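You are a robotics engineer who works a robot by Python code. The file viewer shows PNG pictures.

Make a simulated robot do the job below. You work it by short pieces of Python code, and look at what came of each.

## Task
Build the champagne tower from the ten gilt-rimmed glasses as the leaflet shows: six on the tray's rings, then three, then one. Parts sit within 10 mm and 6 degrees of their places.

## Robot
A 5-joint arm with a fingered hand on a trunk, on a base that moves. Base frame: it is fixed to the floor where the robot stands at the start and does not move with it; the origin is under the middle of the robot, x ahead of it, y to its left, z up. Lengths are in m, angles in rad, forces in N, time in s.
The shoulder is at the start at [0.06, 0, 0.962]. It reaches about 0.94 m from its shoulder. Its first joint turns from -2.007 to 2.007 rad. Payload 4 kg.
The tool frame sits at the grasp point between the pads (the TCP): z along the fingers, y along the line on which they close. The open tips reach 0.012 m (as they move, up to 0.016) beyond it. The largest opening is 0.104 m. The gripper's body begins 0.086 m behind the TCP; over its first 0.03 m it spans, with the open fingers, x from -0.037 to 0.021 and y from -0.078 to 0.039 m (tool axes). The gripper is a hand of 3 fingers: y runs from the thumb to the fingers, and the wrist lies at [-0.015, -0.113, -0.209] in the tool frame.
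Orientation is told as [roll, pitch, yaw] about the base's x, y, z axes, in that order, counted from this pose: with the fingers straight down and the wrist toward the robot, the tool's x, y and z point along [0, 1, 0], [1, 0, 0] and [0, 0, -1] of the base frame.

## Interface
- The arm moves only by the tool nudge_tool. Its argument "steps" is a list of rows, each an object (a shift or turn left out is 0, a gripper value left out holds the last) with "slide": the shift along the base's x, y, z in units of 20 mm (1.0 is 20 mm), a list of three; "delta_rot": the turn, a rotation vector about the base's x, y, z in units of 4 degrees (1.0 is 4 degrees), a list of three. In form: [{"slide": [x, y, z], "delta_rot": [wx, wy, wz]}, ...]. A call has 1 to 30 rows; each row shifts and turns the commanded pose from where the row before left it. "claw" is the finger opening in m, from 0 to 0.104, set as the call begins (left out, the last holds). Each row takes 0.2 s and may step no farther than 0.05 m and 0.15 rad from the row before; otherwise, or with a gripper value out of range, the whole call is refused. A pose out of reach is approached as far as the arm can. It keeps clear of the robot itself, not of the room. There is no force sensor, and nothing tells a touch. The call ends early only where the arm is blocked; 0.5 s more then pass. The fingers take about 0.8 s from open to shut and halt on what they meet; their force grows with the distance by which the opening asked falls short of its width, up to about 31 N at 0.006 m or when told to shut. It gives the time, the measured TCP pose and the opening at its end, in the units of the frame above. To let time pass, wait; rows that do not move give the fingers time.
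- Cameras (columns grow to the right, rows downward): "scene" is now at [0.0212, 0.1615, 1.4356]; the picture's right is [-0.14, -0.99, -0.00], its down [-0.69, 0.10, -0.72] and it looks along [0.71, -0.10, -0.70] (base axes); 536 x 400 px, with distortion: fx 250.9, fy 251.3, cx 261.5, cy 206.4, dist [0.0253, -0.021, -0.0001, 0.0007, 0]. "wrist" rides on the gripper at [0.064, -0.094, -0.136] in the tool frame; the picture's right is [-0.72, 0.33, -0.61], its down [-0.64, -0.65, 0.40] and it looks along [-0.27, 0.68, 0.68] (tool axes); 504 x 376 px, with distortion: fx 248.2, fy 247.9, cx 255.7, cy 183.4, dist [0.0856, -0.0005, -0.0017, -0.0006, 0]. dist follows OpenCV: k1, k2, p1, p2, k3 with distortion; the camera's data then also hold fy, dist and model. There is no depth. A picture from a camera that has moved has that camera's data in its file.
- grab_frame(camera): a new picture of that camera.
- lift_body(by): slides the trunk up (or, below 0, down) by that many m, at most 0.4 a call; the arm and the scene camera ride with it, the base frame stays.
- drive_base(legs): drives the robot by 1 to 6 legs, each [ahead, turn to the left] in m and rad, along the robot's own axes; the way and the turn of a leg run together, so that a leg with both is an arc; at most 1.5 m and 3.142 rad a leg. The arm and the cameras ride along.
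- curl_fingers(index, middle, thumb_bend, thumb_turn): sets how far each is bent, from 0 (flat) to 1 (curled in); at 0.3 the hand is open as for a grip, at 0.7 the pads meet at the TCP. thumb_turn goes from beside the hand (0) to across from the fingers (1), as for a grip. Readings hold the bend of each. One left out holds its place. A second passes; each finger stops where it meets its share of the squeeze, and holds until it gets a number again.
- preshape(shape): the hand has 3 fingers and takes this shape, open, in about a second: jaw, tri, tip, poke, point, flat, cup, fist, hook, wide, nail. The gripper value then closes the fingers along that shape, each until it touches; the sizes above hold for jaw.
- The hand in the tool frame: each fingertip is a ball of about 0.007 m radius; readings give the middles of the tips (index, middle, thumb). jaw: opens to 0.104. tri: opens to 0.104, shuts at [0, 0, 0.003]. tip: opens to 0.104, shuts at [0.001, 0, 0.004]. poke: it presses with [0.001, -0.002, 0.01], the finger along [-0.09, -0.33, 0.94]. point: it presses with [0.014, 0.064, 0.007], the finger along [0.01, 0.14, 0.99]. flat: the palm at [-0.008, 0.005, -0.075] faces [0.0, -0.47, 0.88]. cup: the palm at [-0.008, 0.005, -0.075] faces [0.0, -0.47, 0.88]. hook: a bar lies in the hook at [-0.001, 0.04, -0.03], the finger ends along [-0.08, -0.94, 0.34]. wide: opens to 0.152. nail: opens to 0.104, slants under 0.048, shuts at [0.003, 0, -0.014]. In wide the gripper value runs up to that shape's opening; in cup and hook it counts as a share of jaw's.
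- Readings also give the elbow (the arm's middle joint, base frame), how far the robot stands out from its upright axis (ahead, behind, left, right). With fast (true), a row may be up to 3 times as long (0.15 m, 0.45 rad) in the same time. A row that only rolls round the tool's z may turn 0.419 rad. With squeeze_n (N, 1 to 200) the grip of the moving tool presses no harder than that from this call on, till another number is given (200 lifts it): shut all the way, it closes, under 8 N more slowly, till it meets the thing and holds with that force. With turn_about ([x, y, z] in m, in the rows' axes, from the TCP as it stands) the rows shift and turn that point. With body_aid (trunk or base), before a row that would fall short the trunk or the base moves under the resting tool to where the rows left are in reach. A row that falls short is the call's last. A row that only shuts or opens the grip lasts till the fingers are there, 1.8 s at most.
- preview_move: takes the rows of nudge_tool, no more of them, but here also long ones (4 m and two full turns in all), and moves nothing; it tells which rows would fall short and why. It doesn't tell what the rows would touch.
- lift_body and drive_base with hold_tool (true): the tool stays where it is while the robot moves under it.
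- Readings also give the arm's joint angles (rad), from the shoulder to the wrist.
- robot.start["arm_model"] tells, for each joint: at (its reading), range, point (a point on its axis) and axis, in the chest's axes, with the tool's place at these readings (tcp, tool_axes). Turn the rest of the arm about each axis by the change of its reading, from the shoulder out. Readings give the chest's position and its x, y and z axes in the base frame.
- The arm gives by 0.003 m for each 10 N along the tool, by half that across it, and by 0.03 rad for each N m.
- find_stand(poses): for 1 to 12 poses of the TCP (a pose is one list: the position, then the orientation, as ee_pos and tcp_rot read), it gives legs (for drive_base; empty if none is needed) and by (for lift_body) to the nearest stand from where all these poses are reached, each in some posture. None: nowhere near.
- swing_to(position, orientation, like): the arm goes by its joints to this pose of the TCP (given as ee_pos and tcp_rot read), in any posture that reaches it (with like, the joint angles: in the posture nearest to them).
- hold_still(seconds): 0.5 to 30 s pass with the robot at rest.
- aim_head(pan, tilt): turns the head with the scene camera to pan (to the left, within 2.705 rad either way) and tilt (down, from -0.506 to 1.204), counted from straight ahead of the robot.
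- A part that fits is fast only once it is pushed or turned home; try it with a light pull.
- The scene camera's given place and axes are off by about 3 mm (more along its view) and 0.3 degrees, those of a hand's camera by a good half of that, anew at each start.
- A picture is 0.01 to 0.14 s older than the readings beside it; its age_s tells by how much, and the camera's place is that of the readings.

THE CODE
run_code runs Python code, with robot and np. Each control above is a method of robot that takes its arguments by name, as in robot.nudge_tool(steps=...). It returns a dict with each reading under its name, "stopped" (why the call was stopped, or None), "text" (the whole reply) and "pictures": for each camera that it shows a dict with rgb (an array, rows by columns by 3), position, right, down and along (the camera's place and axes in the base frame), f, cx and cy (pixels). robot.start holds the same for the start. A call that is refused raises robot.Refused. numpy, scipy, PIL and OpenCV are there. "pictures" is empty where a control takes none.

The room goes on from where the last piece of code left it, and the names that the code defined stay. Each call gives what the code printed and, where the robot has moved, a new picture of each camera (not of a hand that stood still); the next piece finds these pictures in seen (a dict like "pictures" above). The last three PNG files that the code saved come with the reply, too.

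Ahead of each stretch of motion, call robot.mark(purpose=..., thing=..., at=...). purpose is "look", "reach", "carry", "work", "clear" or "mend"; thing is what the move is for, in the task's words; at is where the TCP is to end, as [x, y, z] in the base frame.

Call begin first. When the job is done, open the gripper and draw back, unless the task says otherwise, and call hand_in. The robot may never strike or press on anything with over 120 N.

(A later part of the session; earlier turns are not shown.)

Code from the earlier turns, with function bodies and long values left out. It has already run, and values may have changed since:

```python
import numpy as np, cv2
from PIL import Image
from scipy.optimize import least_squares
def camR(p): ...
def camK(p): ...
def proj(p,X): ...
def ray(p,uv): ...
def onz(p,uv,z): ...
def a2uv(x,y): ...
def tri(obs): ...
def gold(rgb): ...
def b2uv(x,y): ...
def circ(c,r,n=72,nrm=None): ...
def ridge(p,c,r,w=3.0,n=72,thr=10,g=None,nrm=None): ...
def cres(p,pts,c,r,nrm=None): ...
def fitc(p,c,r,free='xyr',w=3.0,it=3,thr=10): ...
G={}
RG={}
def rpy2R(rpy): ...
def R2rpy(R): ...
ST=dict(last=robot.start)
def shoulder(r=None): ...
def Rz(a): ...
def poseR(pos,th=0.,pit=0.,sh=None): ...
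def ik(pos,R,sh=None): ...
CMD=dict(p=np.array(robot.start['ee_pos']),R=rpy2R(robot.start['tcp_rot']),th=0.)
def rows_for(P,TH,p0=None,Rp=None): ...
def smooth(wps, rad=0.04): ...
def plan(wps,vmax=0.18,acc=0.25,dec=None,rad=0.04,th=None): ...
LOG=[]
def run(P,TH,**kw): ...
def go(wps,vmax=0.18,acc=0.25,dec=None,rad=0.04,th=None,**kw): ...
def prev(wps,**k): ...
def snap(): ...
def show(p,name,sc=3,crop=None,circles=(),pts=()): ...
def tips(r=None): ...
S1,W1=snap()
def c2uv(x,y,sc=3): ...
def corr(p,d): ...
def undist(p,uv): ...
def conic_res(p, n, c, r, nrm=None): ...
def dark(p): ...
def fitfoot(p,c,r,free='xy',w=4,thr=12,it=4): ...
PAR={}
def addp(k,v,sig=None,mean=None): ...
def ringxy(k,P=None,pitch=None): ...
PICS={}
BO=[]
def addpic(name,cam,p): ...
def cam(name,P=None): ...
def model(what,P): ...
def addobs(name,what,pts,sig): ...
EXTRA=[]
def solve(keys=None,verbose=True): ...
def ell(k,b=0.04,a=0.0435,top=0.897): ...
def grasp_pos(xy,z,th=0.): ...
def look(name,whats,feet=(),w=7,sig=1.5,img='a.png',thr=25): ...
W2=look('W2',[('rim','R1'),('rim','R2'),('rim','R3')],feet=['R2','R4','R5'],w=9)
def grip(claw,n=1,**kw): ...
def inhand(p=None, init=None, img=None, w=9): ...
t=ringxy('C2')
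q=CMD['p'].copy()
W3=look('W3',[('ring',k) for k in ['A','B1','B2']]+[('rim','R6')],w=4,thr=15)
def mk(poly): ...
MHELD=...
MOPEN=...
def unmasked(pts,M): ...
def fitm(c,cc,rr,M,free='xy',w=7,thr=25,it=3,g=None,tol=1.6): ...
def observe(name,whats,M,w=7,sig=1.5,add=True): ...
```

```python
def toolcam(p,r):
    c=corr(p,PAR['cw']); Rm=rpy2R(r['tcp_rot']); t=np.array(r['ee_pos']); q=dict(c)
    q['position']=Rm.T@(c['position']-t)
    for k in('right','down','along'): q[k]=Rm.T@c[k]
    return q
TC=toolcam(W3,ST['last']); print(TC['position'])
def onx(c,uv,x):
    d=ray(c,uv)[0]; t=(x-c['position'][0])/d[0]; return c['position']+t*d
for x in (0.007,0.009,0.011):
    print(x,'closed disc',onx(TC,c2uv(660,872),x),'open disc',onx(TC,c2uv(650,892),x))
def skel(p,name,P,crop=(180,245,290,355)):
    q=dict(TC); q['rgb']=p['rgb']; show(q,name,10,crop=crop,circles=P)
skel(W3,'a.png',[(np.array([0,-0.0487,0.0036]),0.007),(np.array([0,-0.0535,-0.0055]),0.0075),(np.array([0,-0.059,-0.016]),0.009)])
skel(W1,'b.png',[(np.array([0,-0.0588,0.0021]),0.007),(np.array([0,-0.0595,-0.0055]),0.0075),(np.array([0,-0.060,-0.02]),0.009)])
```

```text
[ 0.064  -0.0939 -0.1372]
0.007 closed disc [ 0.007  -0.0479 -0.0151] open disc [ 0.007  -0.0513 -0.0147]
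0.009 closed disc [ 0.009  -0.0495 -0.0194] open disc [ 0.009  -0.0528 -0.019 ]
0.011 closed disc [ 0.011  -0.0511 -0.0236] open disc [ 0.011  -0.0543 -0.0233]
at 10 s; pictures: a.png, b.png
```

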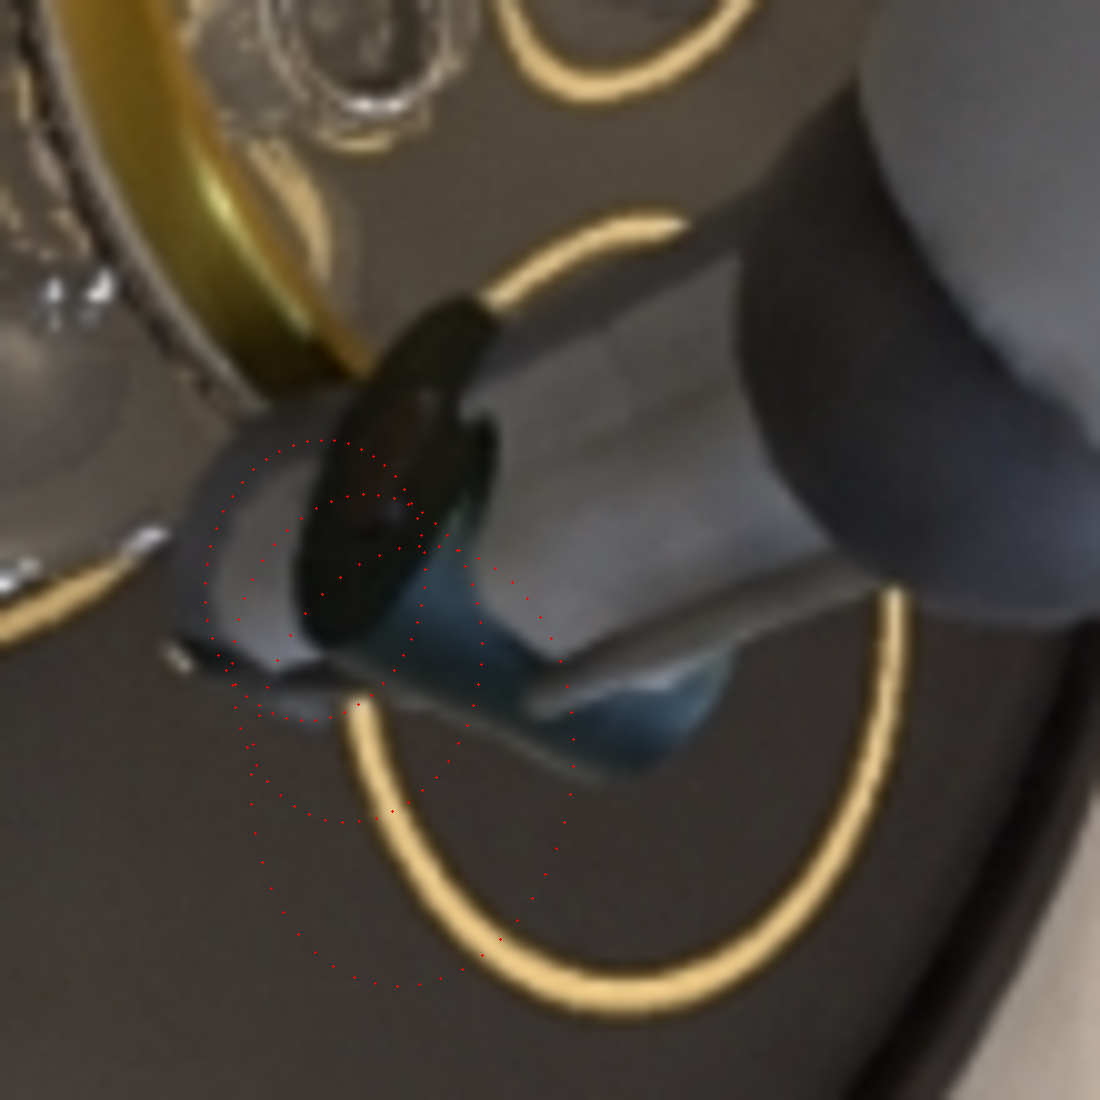

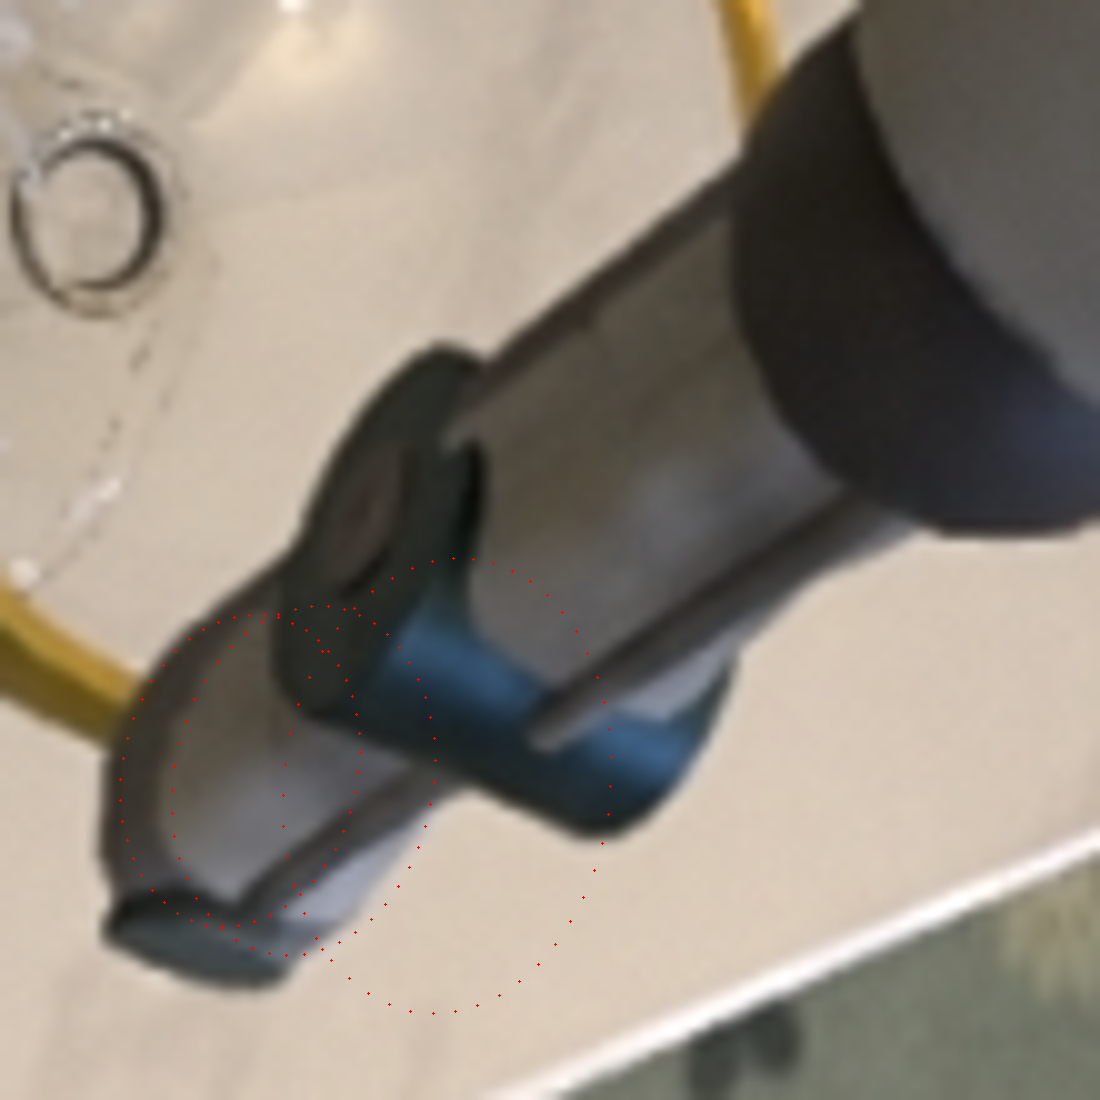

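```python
PITCH=0.096
t=ringxy('C2',pitch=PITCH); print(t)
r=go([[t[0],t[1],0.905],[t[0],t[1],0.8955]],vmax=0.04,acc=0.08,dec=0.03,rad=0.01)
a3=inhand(img='a.png')
def dimg(p,q,name,crop=(130,165,300,325),sc=6):
    a=p['rgb'].astype(float).mean(2); b=q['rgb'].astype(float).mean(2)
    Image.fromarray(np.dstack([a,b,b]).astype(np.uint8)).crop(crop).resize(((crop[2]-crop[0])*sc,(crop[3]-crop[1])*sc),Image.BICUBIC).save(name)
dimg(W3,a3[2],'b.png')
print(r['fingertips'],LOG[-2]['fingertips'])
```

```text
[ 0.5643 -0.0101]
t 12.3 rows 8 stopped None pos [0.5638, -0.0096, 0.8984] err mm [-0.5  0.5  2.9] rot err deg [ 0.11 -0.12 -0.06] w 0.0803
rim tool [ 1.5 -2.6 -4. ] 36 0.72 foot tool [ -0.1  -2.1 102.6] 16 0.38 | rim [ 0.5613 -0.008   0.9024] foot [ 0.5619 -0.0094  0.7958]
[[0.0058, 0.0475, 0.004], [-0.0109, 0.0475, 0.0039], [-0.0004, -0.048, 0.0025]] [[0.0058, 0.0475, 0.004], [-0.0109, 0.0475, 0.0039], [0.0005, -0.0478, 0.0025]]
at 12 s; pictures: scene, wrist, a.png, b.png
```

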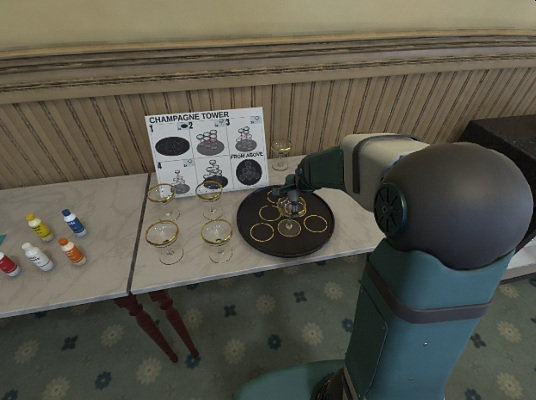

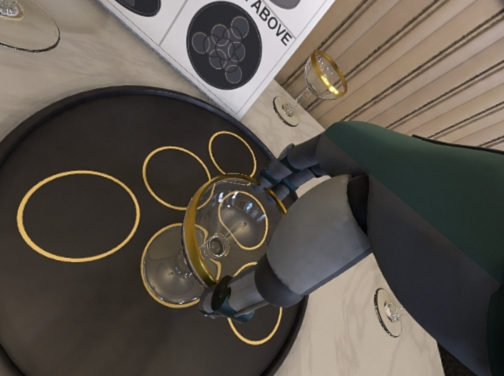

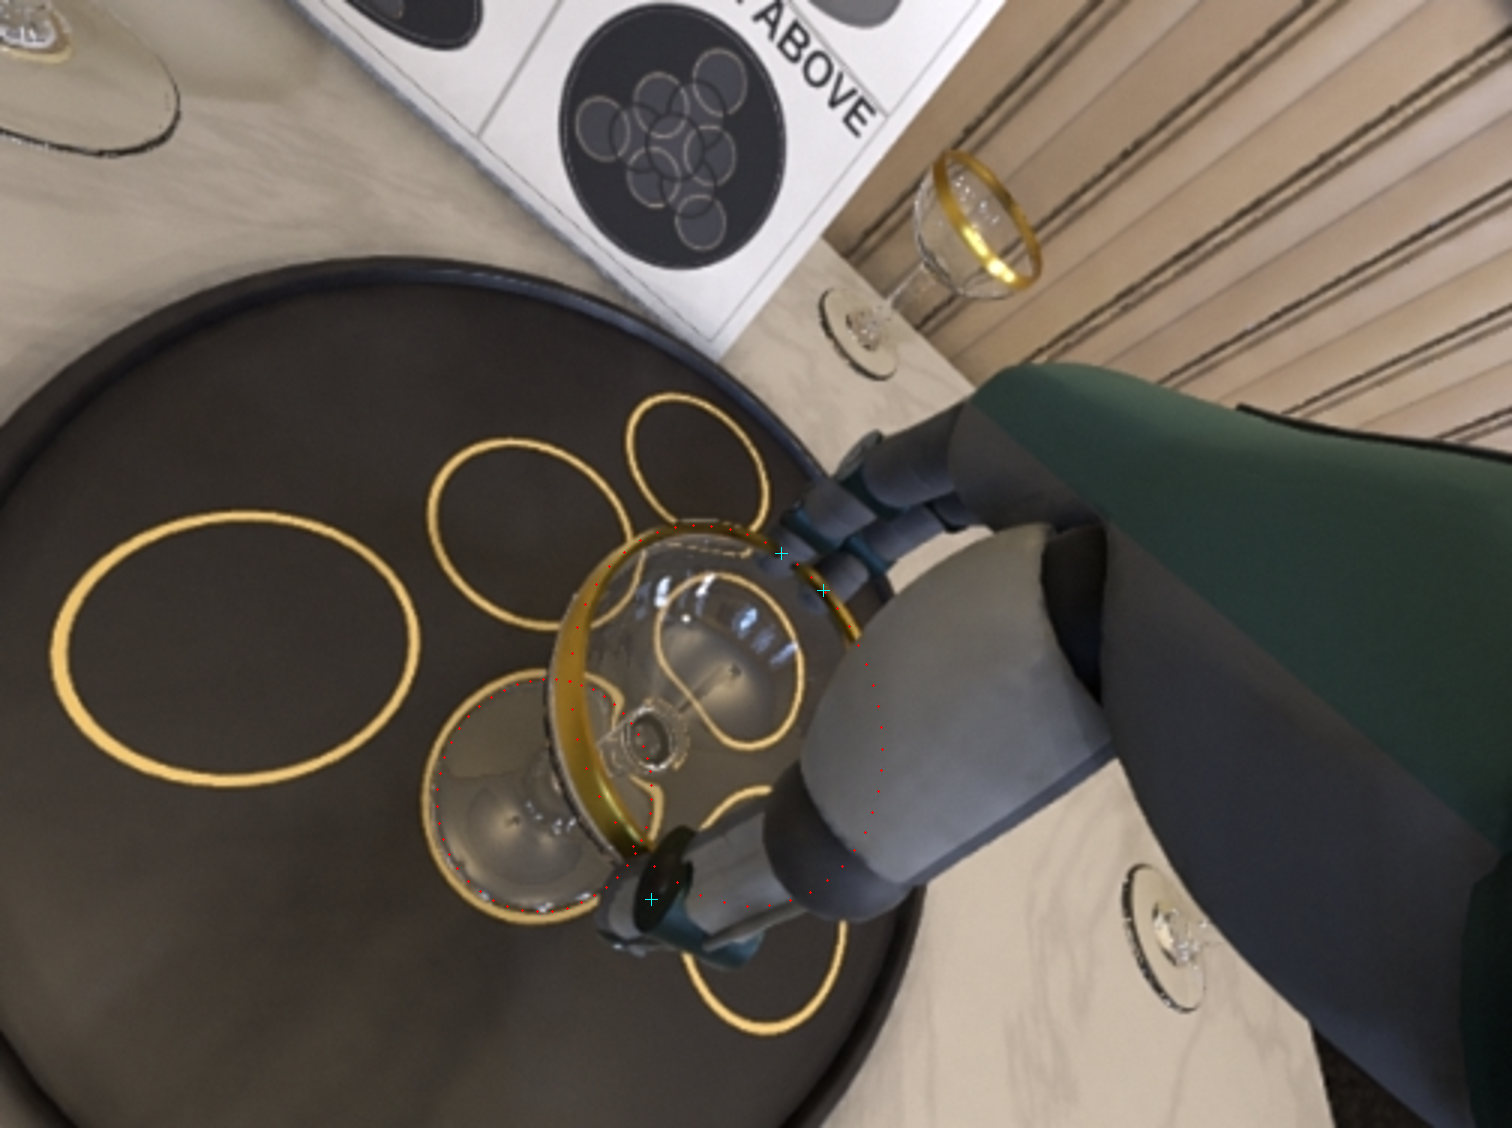

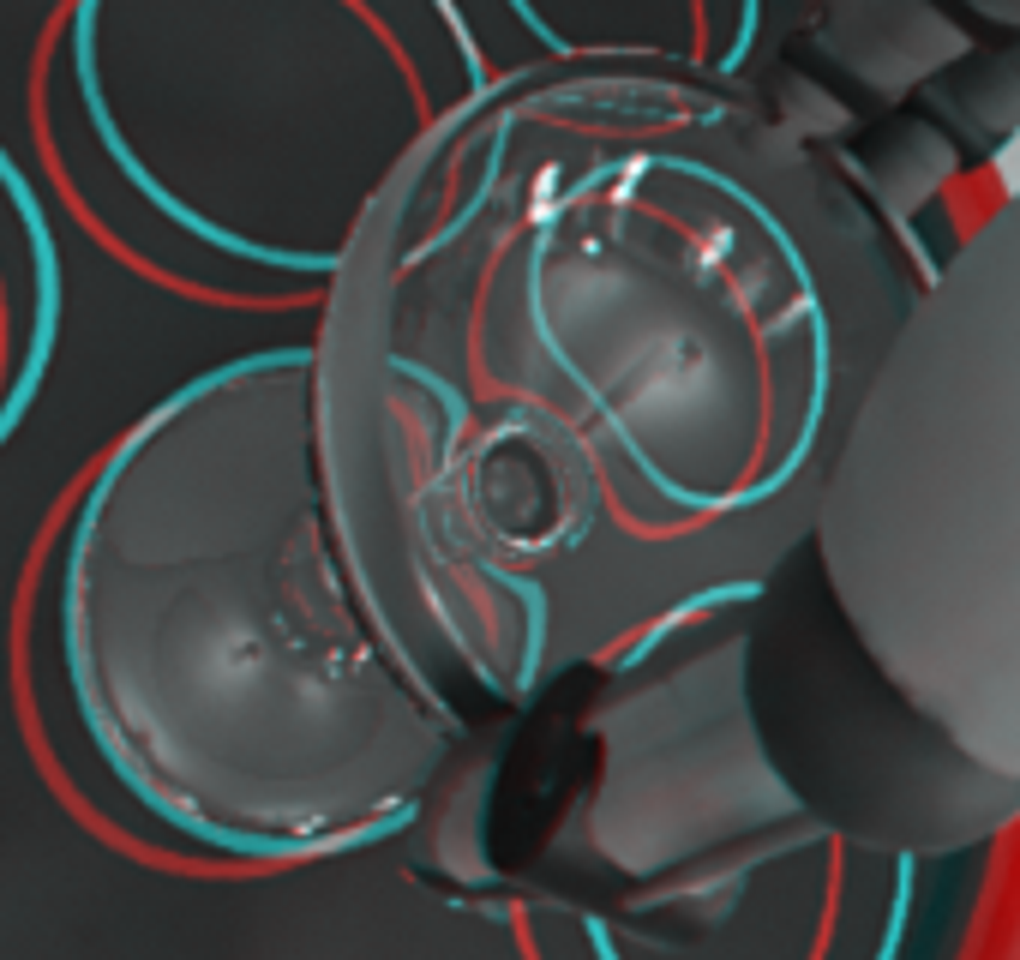

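```python
f=robot.grab_frame(camera='wrist'); print(f['text']); print(f['pictures']['wrist']['position'], a3[2]['position'], W3['position'])
W4=f['pictures']['wrist']; addpic('W4','w',W4)
o=observe('W4',[('ring',k) for k in ['A','B1','C1','C2','C3']]+[('rim','R6'),('foot','R6'),('foot','L4'),('foot','R2')],MHELD)
s=solve(); print(PAR['n_W3'],PAR['n_W4'])
```

```text
taken
[0.4711 0.0598 1.0347] [0.4711 0.0598 1.0347] [0.4756 0.059  1.0557]
('ring', 'A') [0.7257 0.0001 0.7909] d mm [-2.3 -0.1] 52 0.07
('ring', 'B1') [0.6418 0.0418 0.7909] d mm [-1.9 -0.3] 53 0.06
('ring', 'C1') [0.5578 0.0835 0.7909] d mm [-1.6 -0.4] 72 0.1
('ring', 'C2') [ 0.5654 -0.01    0.7909] d mm [0. 0.] 0 9
('ring', 'C3') [ 0.5695 -0.1034  0.7909] d mm [-1.8  0.5] 25 0.03
('rim', 'R6') [ 0.928  -0.05    0.8928] d mm [-4.2  0.7] 47 0.21
('foot', 'R6') [ 0.9311 -0.051   0.7862] d mm [-1.1 -0.4] 43 0.24
('foot', 'L4') [0.6778 0.2449 0.7862] d mm [-2.4 -0.9] 24 0.24
('foot', 'R2') [ 0.6808 -0.3716  0.7862] d mm [-1.6 -0. ] 50 0.28
cs [ 0.0007  0.0004 -0.0004 -0.0007 -0.0029 -0.0005] [1.6 1.6 1.9 1.4 2.1 1.7]
cw [-0.     -0.0006  0.0012  0.0023  0.0019  0.0021] [1.2 1.3 2.  1.6 1.5 1.7]
L1 [0.5129 0.3743] [2.2 2. ]
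L2 [0.4968 0.2225] [1.9 1.6]
L3 [0.6882 0.401 ] [2.8 2.3]
L4 [0.6802 0.2455] [2.5 1.9]
R1 [ 0.5532 -0.34  ] [1.7 1.6]
R2 [ 0.6831 -0.3725] [2.2 1.9]
R3 [ 0.8106 -0.4453] [2.7 2.4]
R4 [ 0.9416 -0.4273] [3.2 2.5]
R5 [ 0.8484 -0.2413] [2.8 2. ]
R6 [ 0.9329 -0.0509] [3.3 2. ]
zrim [0.8922] [2.1]
rrim [0.0429] [0.2]
zfoot [0.7855] [2.3]
rfoot [0.0355] [0.2]
tray [ 0.62   -0.0071  0.0637  0.0942] [2.1 1.4 2.3 0.4]
zring [0.7899] [2.4]
rring [0.0383] [0.2]
corner [ 0.4741 -0.5438  0.78  ] [1.8 2.3 2.8]
[-0.0002  0.0003 -0.0003  0.0006  0.     -0.    ] [ 0.0002 -0.0004  0.0002 -0.0012 -0.0004 -0.0005]
at 12 s; pictures: none, as the robot has not moved
```

```python
robot.mark(purpose='clear',thing='gilt-rimmed glass on the middle front ring',at=[float(CMD['p'][0]),float(CMD['p'][1]),0.95])
r=grip(0.104)
W5=robot.grab_frame(camera='wrist')['pictures']['wrist']; addpic('W5','w',W5)
addp('zrim1',0.8985); addp('gC2',ringxy('C2',pitch=PITCH))
o=observe('W5',[('ring',k) for k in ['A','B1','C1','C3']]+[('rim','R6'),('foot','R6'),('foot','L4'),('foot','R2')],MHELD)
dimg(W4,W5,'b.png')
a4=inhand(W5,img='a.png')
```

```text
t 13.5 None pos [0.5644, -0.0089, 0.8954] w 0.1037 tips [[0.006, 0.0585, 0.0034], [-0.0104, 0.0595, 0.0035], [0.0008, -0.0601, 0.001]] [0.3, 0.3, 0.29, 0.97]
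('ring', 'A') [0.7285 0.0001 0.7899] d mm [-0.1  0.3] 53 0.1
('ring', 'B1') [0.6445 0.0416 0.7899] d mm [ 0.4 -0.1] 53 0.07
('ring', 'C1') [0.5603 0.0832 0.7899] d mm [ 0.6 -0.3] 72 0.11
('ring', 'C3') [ 0.5724 -0.104   0.7899] d mm [0.7 0.5] 25 0.1
('rim', 'R6') [ 0.9301 -0.0492  0.8922] d mm [-2.8  1.8] 51 0.18
('foot', 'R6') [ 0.9333 -0.0503  0.7855] d mm [0.5 0.6] 44 0.2
('foot', 'L4') [0.6798 0.2448 0.7855] d mm [-0.4 -0.7] 24 0.29
('foot', 'R2') [ 0.6846 -0.3719  0.7855] d mm [1.5 0.6] 45 0.26
rim tool [ 0.5 -0.9 -6.6] 32 0.76 foot tool [ -0.7   0.4 100. ] 20 0.41 | rim [ 0.5635 -0.0083  0.902 ] foot [ 0.5647 -0.0094  0.7954]
at 14 s; pictures: scene, wrist, b.png, a.png
```

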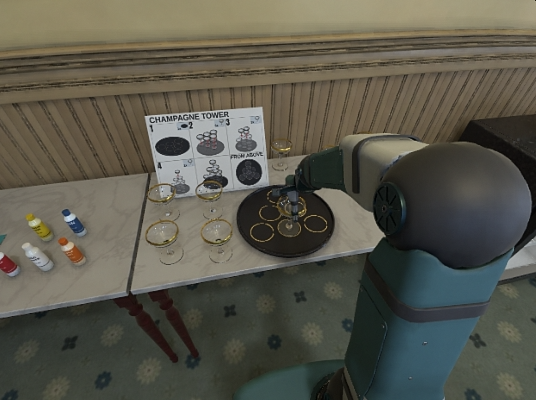

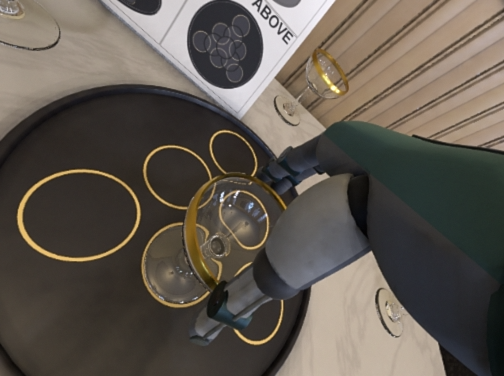

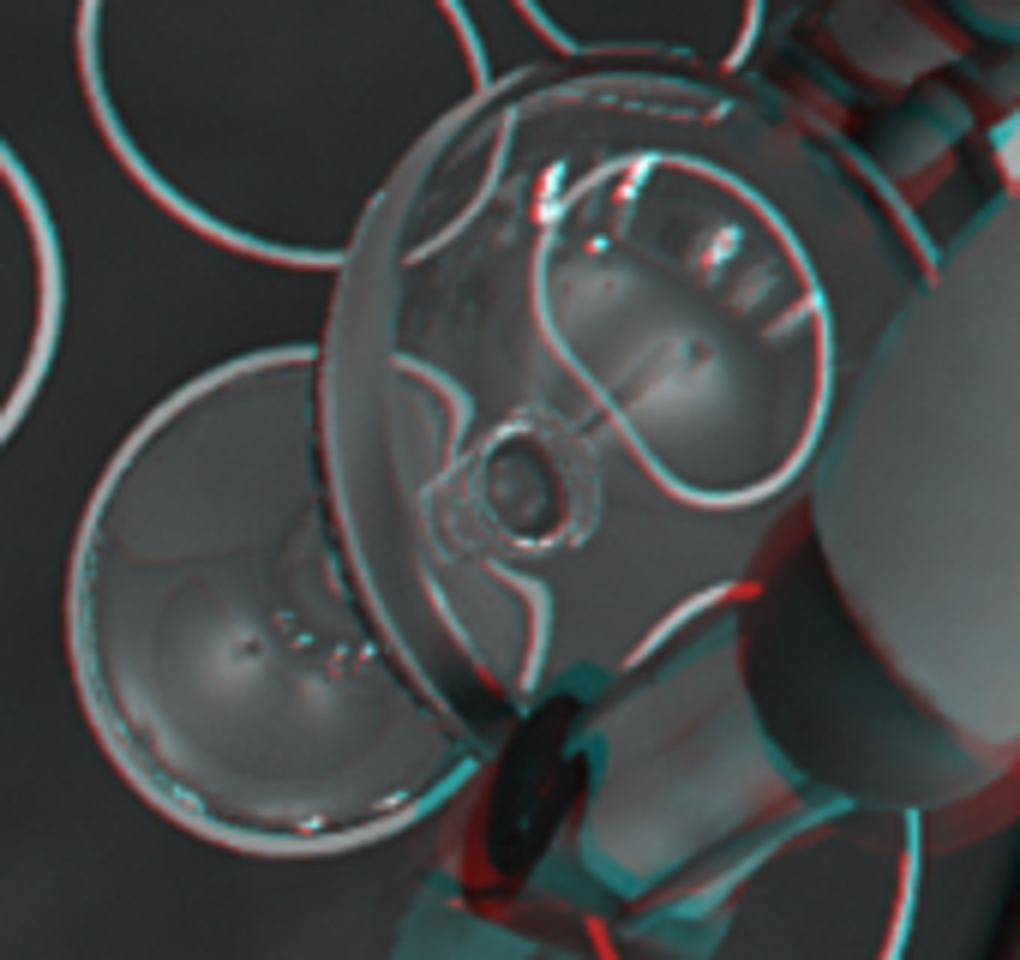

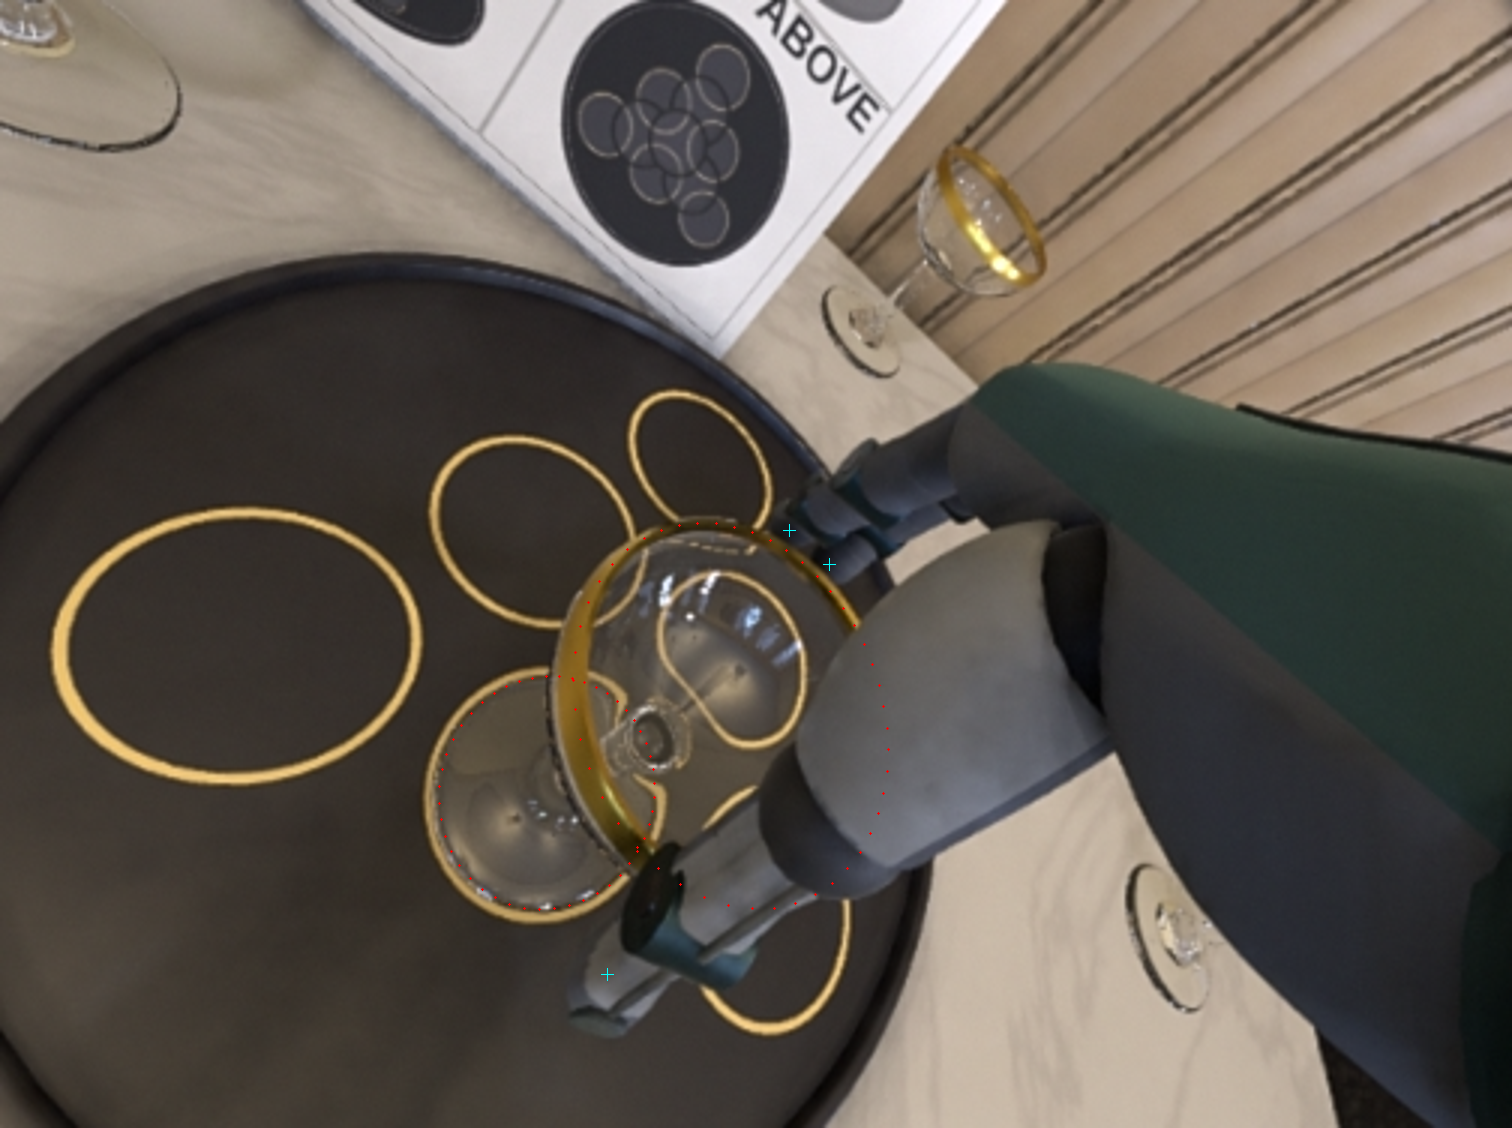

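```python
def L3(v): return [float(x) for x in v]
def split_run(P,TH,k,mark2,**kw):
    # one flowing path; the mark changes where the hand is clear
    run(P[:k],TH[:k],**kw); robot.mark(**mark2); return run(P[k:],TH[k:])
ZG=0.890
q=grasp_pos(PAR['R2'],ZG); p0=CMD['p'].copy()
robot.mark(purpose='reach',thing='gilt-rimmed glass (second of the six)',at=L3(q))
r=go([[p0[0],p0[1],0.965],[q[0],q[1],0.965],q],vmax=0.2,acc=0.2,dec=0.1,rad=0.04)
S2,W6=snap(); addpic('W6','w',W6); addpic('S2','s',S2)
a=inhand(W6)
o=observe('W6',[('rim','R2'),('rim','R3'),('rim','R4'),('foot','R3'),('foot','R4'),('foot','R2')],MOPEN,w=9)
o=observe('S2',[('t1','gC2')]+[('ring',k) for k in ['A','B1','C1','C3']]+[('rim',k) for k in ['L1','L2','L3','L4','R6']],None,w=3,sig=0.8)
s=solve()
show(cam('W6'),'a.png',3,circles=[model((t,k),PAR) for k in G for t in('rim','foot')],pts=tips())
show(cam('S2'),'b.png',8,crop=(225,160,345,270),circles=[model(('t1','gC2'),PAR)])
```

```text
t 17.8 rows 20 stopped None pos [0.6835, -0.3726, 0.8898] err mm [-0.1 -1.  -0.2] rot err deg [ 0.13 -0.01  0.02] w 0.1036
rim tool [ 0.3 -0.2 -2.1] 38 0.28 foot tool [  0.6  -0.  104.5] 40 0.17 | rim [ 0.6835 -0.3722  0.8919] foot [ 0.6838 -0.3719  0.7853]
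('rim', 'R2') [ 0.6834 -0.3721  0.8922] d mm [0.3 0.4] 30 0.26
('rim', 'R3') [ 0.8109 -0.4446  0.8922] d mm [0.4 0.8] 44 0.46
('rim', 'R4') [ 0.9401 -0.4257  0.8922] d mm [-1.5  1.6] 44 0.36
('foot', 'R3') [ 0.81   -0.4445  0.7855] d mm [-0.5  0.8] 31 0.26
('foot', 'R4') [ 0.9413 -0.4262  0.7855] d mm [-0.3  1.1] 45 0.23
('foot', 'R2') [ 0.6838 -0.3718  0.7855] d mm [0.7 0.6] 40 0.15
('t1', 'gC2') [ 0.5667 -0.01    0.8985] d mm [2.  0.6] 71 0.24
('ring', 'A') [ 0.7284 -0.0004  0.7899] d mm [-0.1 -0.2] 15 0.03
('ring', 'B1') [0.6453 0.0408 0.7899] d mm [ 1.2 -0.9] 31 0.15
('ring', 'C1') [0.5594 0.0833 0.7899] d mm [-0.3 -0.2] 56 0.08
('ring', 'C3') [ 0.5717 -0.1047  0.7899] d mm [-0.  -0.1] 60 0.1
('rim', 'L1') [0.513  0.3743 0.8922] d mm [ 0.1 -0. ] 69 0.08
('rim', 'L2') [0.4969 0.2225 0.8922] d mm [ 0.1 -0. ] 72 0.07
('rim', 'L3') [0.6881 0.4009 0.8922] d mm [-0.1 -0.1] 66 0.12
('rim', 'L4') [0.6804 0.2456 0.8922] d mm [0.2 0.1] 67 0.14
('rim', 'R6') [ 0.9332 -0.0512  0.8922] d mm [ 0.3 -0.2] 47 0.09
cs [ 0.0005  0.     -0.0004 -0.0002 -0.0021 -0.0001] [1.5 1.5 1.8 1.2 1.8 1.5]
cw [-0.0005 -0.0009  0.0009  0.0022  0.0022  0.0023] [1.2 1.2 1.8 1.4 1.2 1.5]
L1 [0.5131 0.3752] [1.8 1.7]
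L2 [0.4971 0.2233] [1.6 1.4]
L3 [0.6884 0.402 ] [2.3 1.9]
L4 [0.6805 0.2464] [2.  1.6]
R1 [ 0.5537 -0.3394] [1.4 1.3]
R2 [ 0.6838 -0.3718] [1.6 1.5]
R3 [ 0.8111 -0.4446] [2.  1.8]
R4 [ 0.9419 -0.4261] [2.4 2. ]
R5 [ 0.8489 -0.2403] [2.1 1.7]
R6 [ 0.9333 -0.05  ] [2.4 1.8]
zrim [0.8919] [1.9]
rrim [0.0429] [0.1]
zfoot [0.7852] [2.]
rfoot [0.0355] [0.1]
tray [ 0.6202 -0.0064  0.0642  0.0942] [1.7 1.3 2.  0.3]
zring [0.7897] [2.1]
rring [0.0383] [0.1]
corner [ 0.4747 -0.5434  0.7797] [1.5 2.  2.7]
zrim1 [0.9026] [5.3]
gC2 [ 0.5627 -0.0078] [5.2 2.1]
at 18 s; pictures: scene, wrist, a.png, b.png
```

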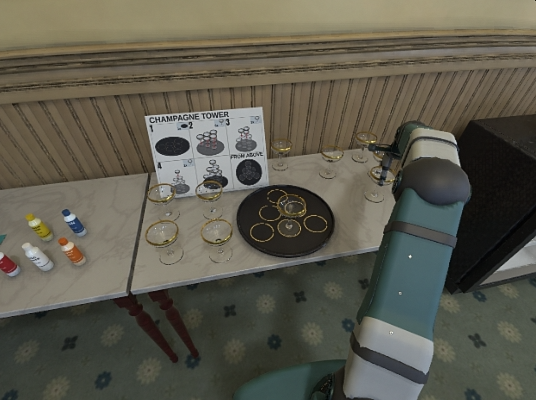

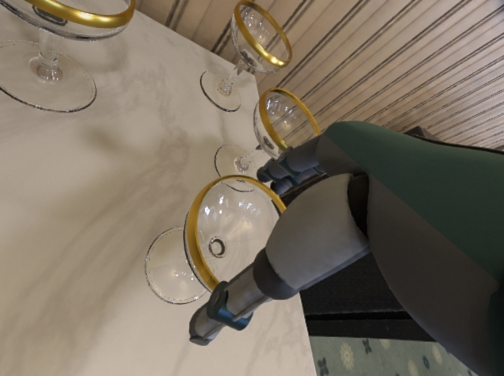

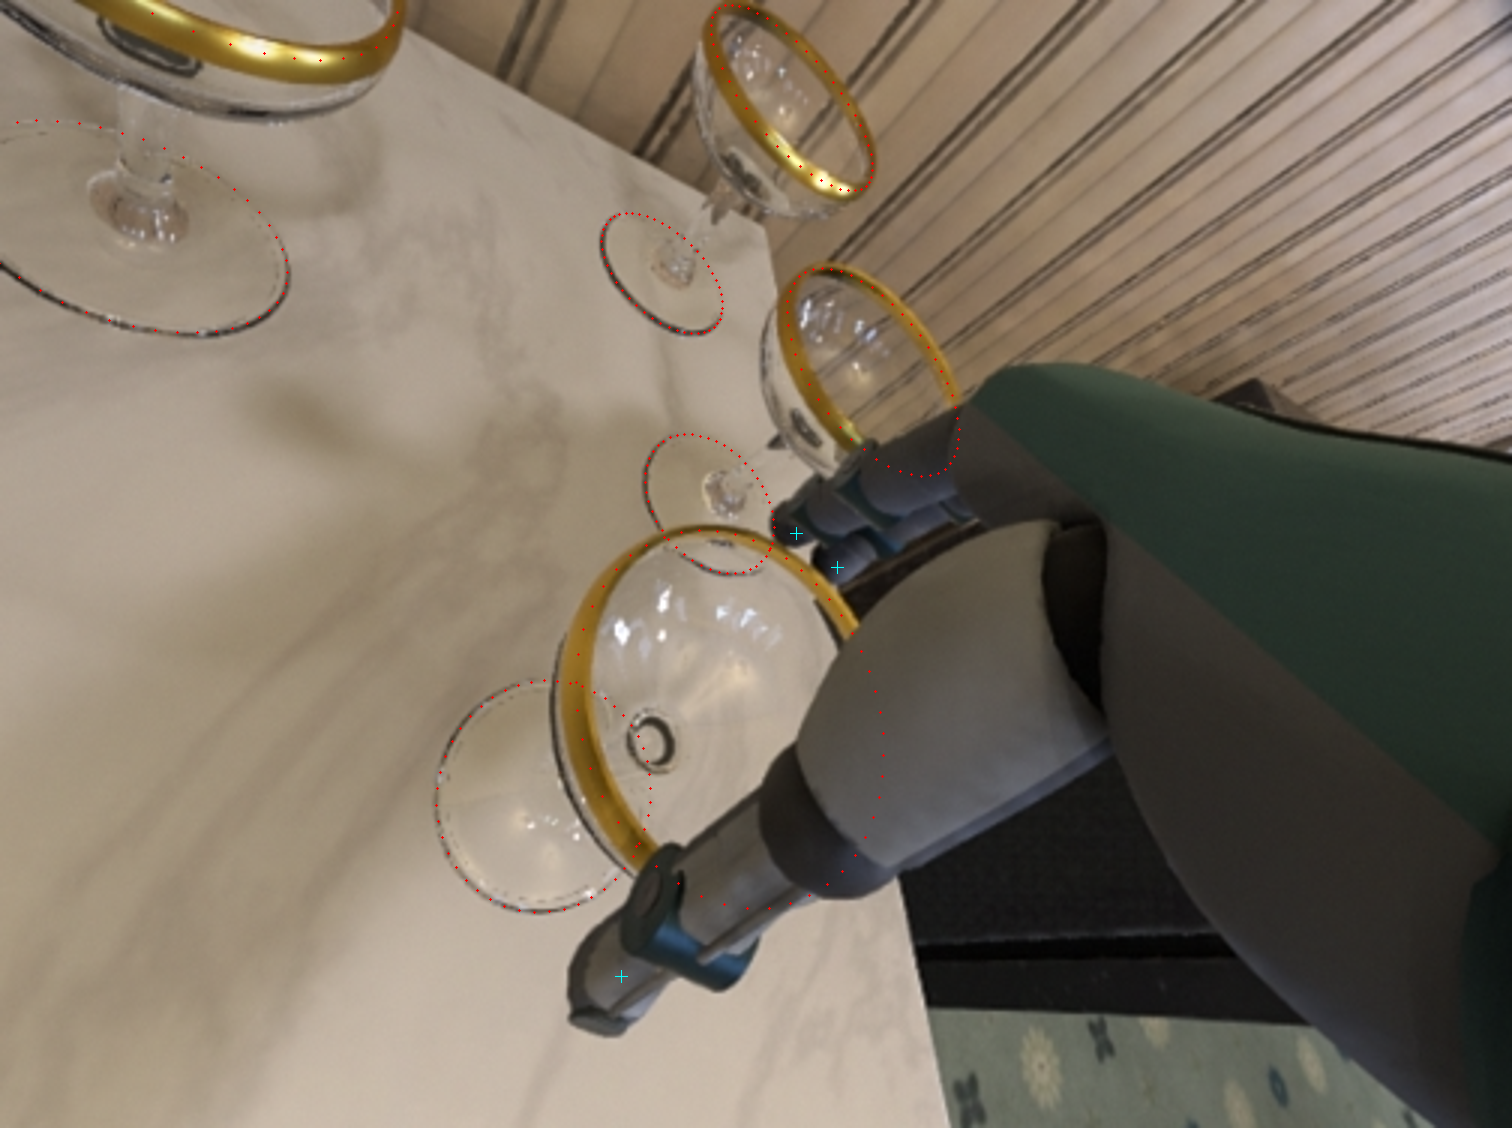

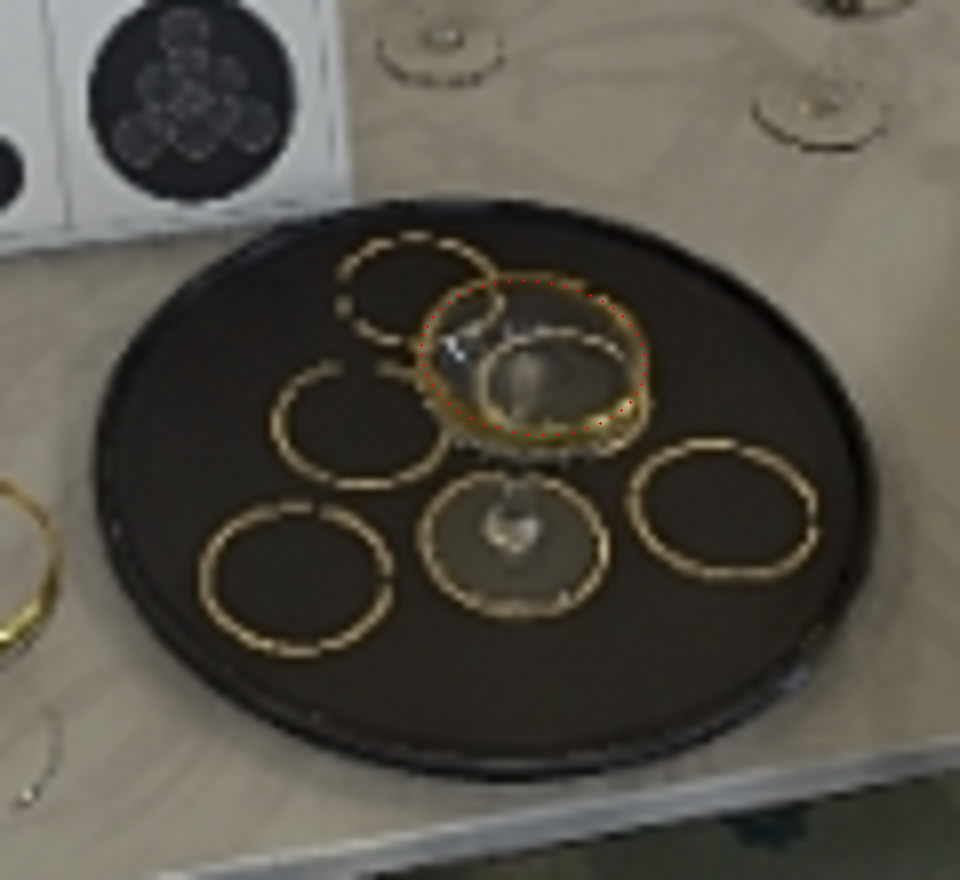

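```python
EXTRA.append(lambda P:(P['zrim1']-P['zrim']-0.008)/0.001)
robot.mark(purpose='reach',thing='gilt-rimmed glass (second of the six)',at=L3(CMD['p']))
r=grip(0.0,squeeze_n=8); Wg=robot.grab_frame(camera='wrist')['pictures']['wrist']; a=inhand(Wg)
assert 0.076<r['gripper_width']<0.086
def plan2(wps,vmax=0.17,acc=0.15,dec=0.12,rad=0.05,th=None,slow=0.012,vslow=0.02):
    # like plan, but the last centimetre is crept
    C,s=smooth([CMD['p']]+list(wps),rad); L=s[-1]; sm=(s[1:]+s[:-1])/2; rem=L-sm
    vend=np.where(rem<slow,np.minimum(vslow,np.sqrt(2*0.05*rem)),np.sqrt(vslow**2+2*dec*np.maximum(rem-slow,0)))
    v=np.minimum(vmax,np.minimum(np.sqrt(2*acc*sm),vend))
    t=np.r_[0,np.cumsum(np.diff(s)/v)]; n=min(30,int(np.ceil(t[-1]/0.2)))
    si=np.interp(np.arange(1,n+1)/n*t[-1],t,s); P=np.c_[[np.interp(si,s,C[:,i]) for i in range(3)]].T
    th=CMD['th'] if th is None else th
    u=np.clip((si/L-0.15)/0.6,0,1); TH=CMD['th']+(th-CMD['th'])*(3*u*u-2*u**3)
    return P,TH
t=ringxy('C3',pitch=PITCH); q=CMD['p'].copy(); ZP=0.8975; print(t)
robot.mark(purpose='carry',thing='gilt-rimmed glass to the front right ring',at=L3([t[0],t[1],ZP]))
r=run(*plan2([[q[0],q[1],0.965],[t[0],t[1]-0.005,0.965],[t[0],t[1],0.912],[t[0],t[1],ZP]],rad=[0.05,0.04,0.005],slow=0.008))
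Wp=robot.grab_frame(camera='wrist')['pictures']['wrist']; print(r['fingertips'])
dimg(Wg,Wp,'b.png'); show(Wp,'a.png',3)
```

```text
t 19.1 None pos [0.6834, -0.3727, 0.8919] w 0.082 tips [[0.0064, 0.0478, 0.0037], [-0.0113, 0.0488, 0.0039], [0.0, -0.0488, 0.0034]] [0.39, 0.38, 0.39, 0.98]
rim tool [ 1.3 -2.3  0.8] 37 0.29 foot tool [  1.4  -2.9 107.5] 40 0.32 | rim [ 0.6821 -0.3704  0.8911] foot [ 0.6817 -0.3697  0.7844]
[ 0.5711 -0.1057]
t 23.4 rows 20 stopped None pos [0.5711, -0.1056, 0.8987] err mm [0.  0.1 1.2] rot err deg [ 0.1   0.15 -0.05] w 0.0813
[[0.0064, 0.0478, 0.0037], [-0.0113, 0.0488, 0.0039], [0.0007, -0.047, 0.0028]]
at 23 s; pictures: scene, wrist, b.png, a.png
```

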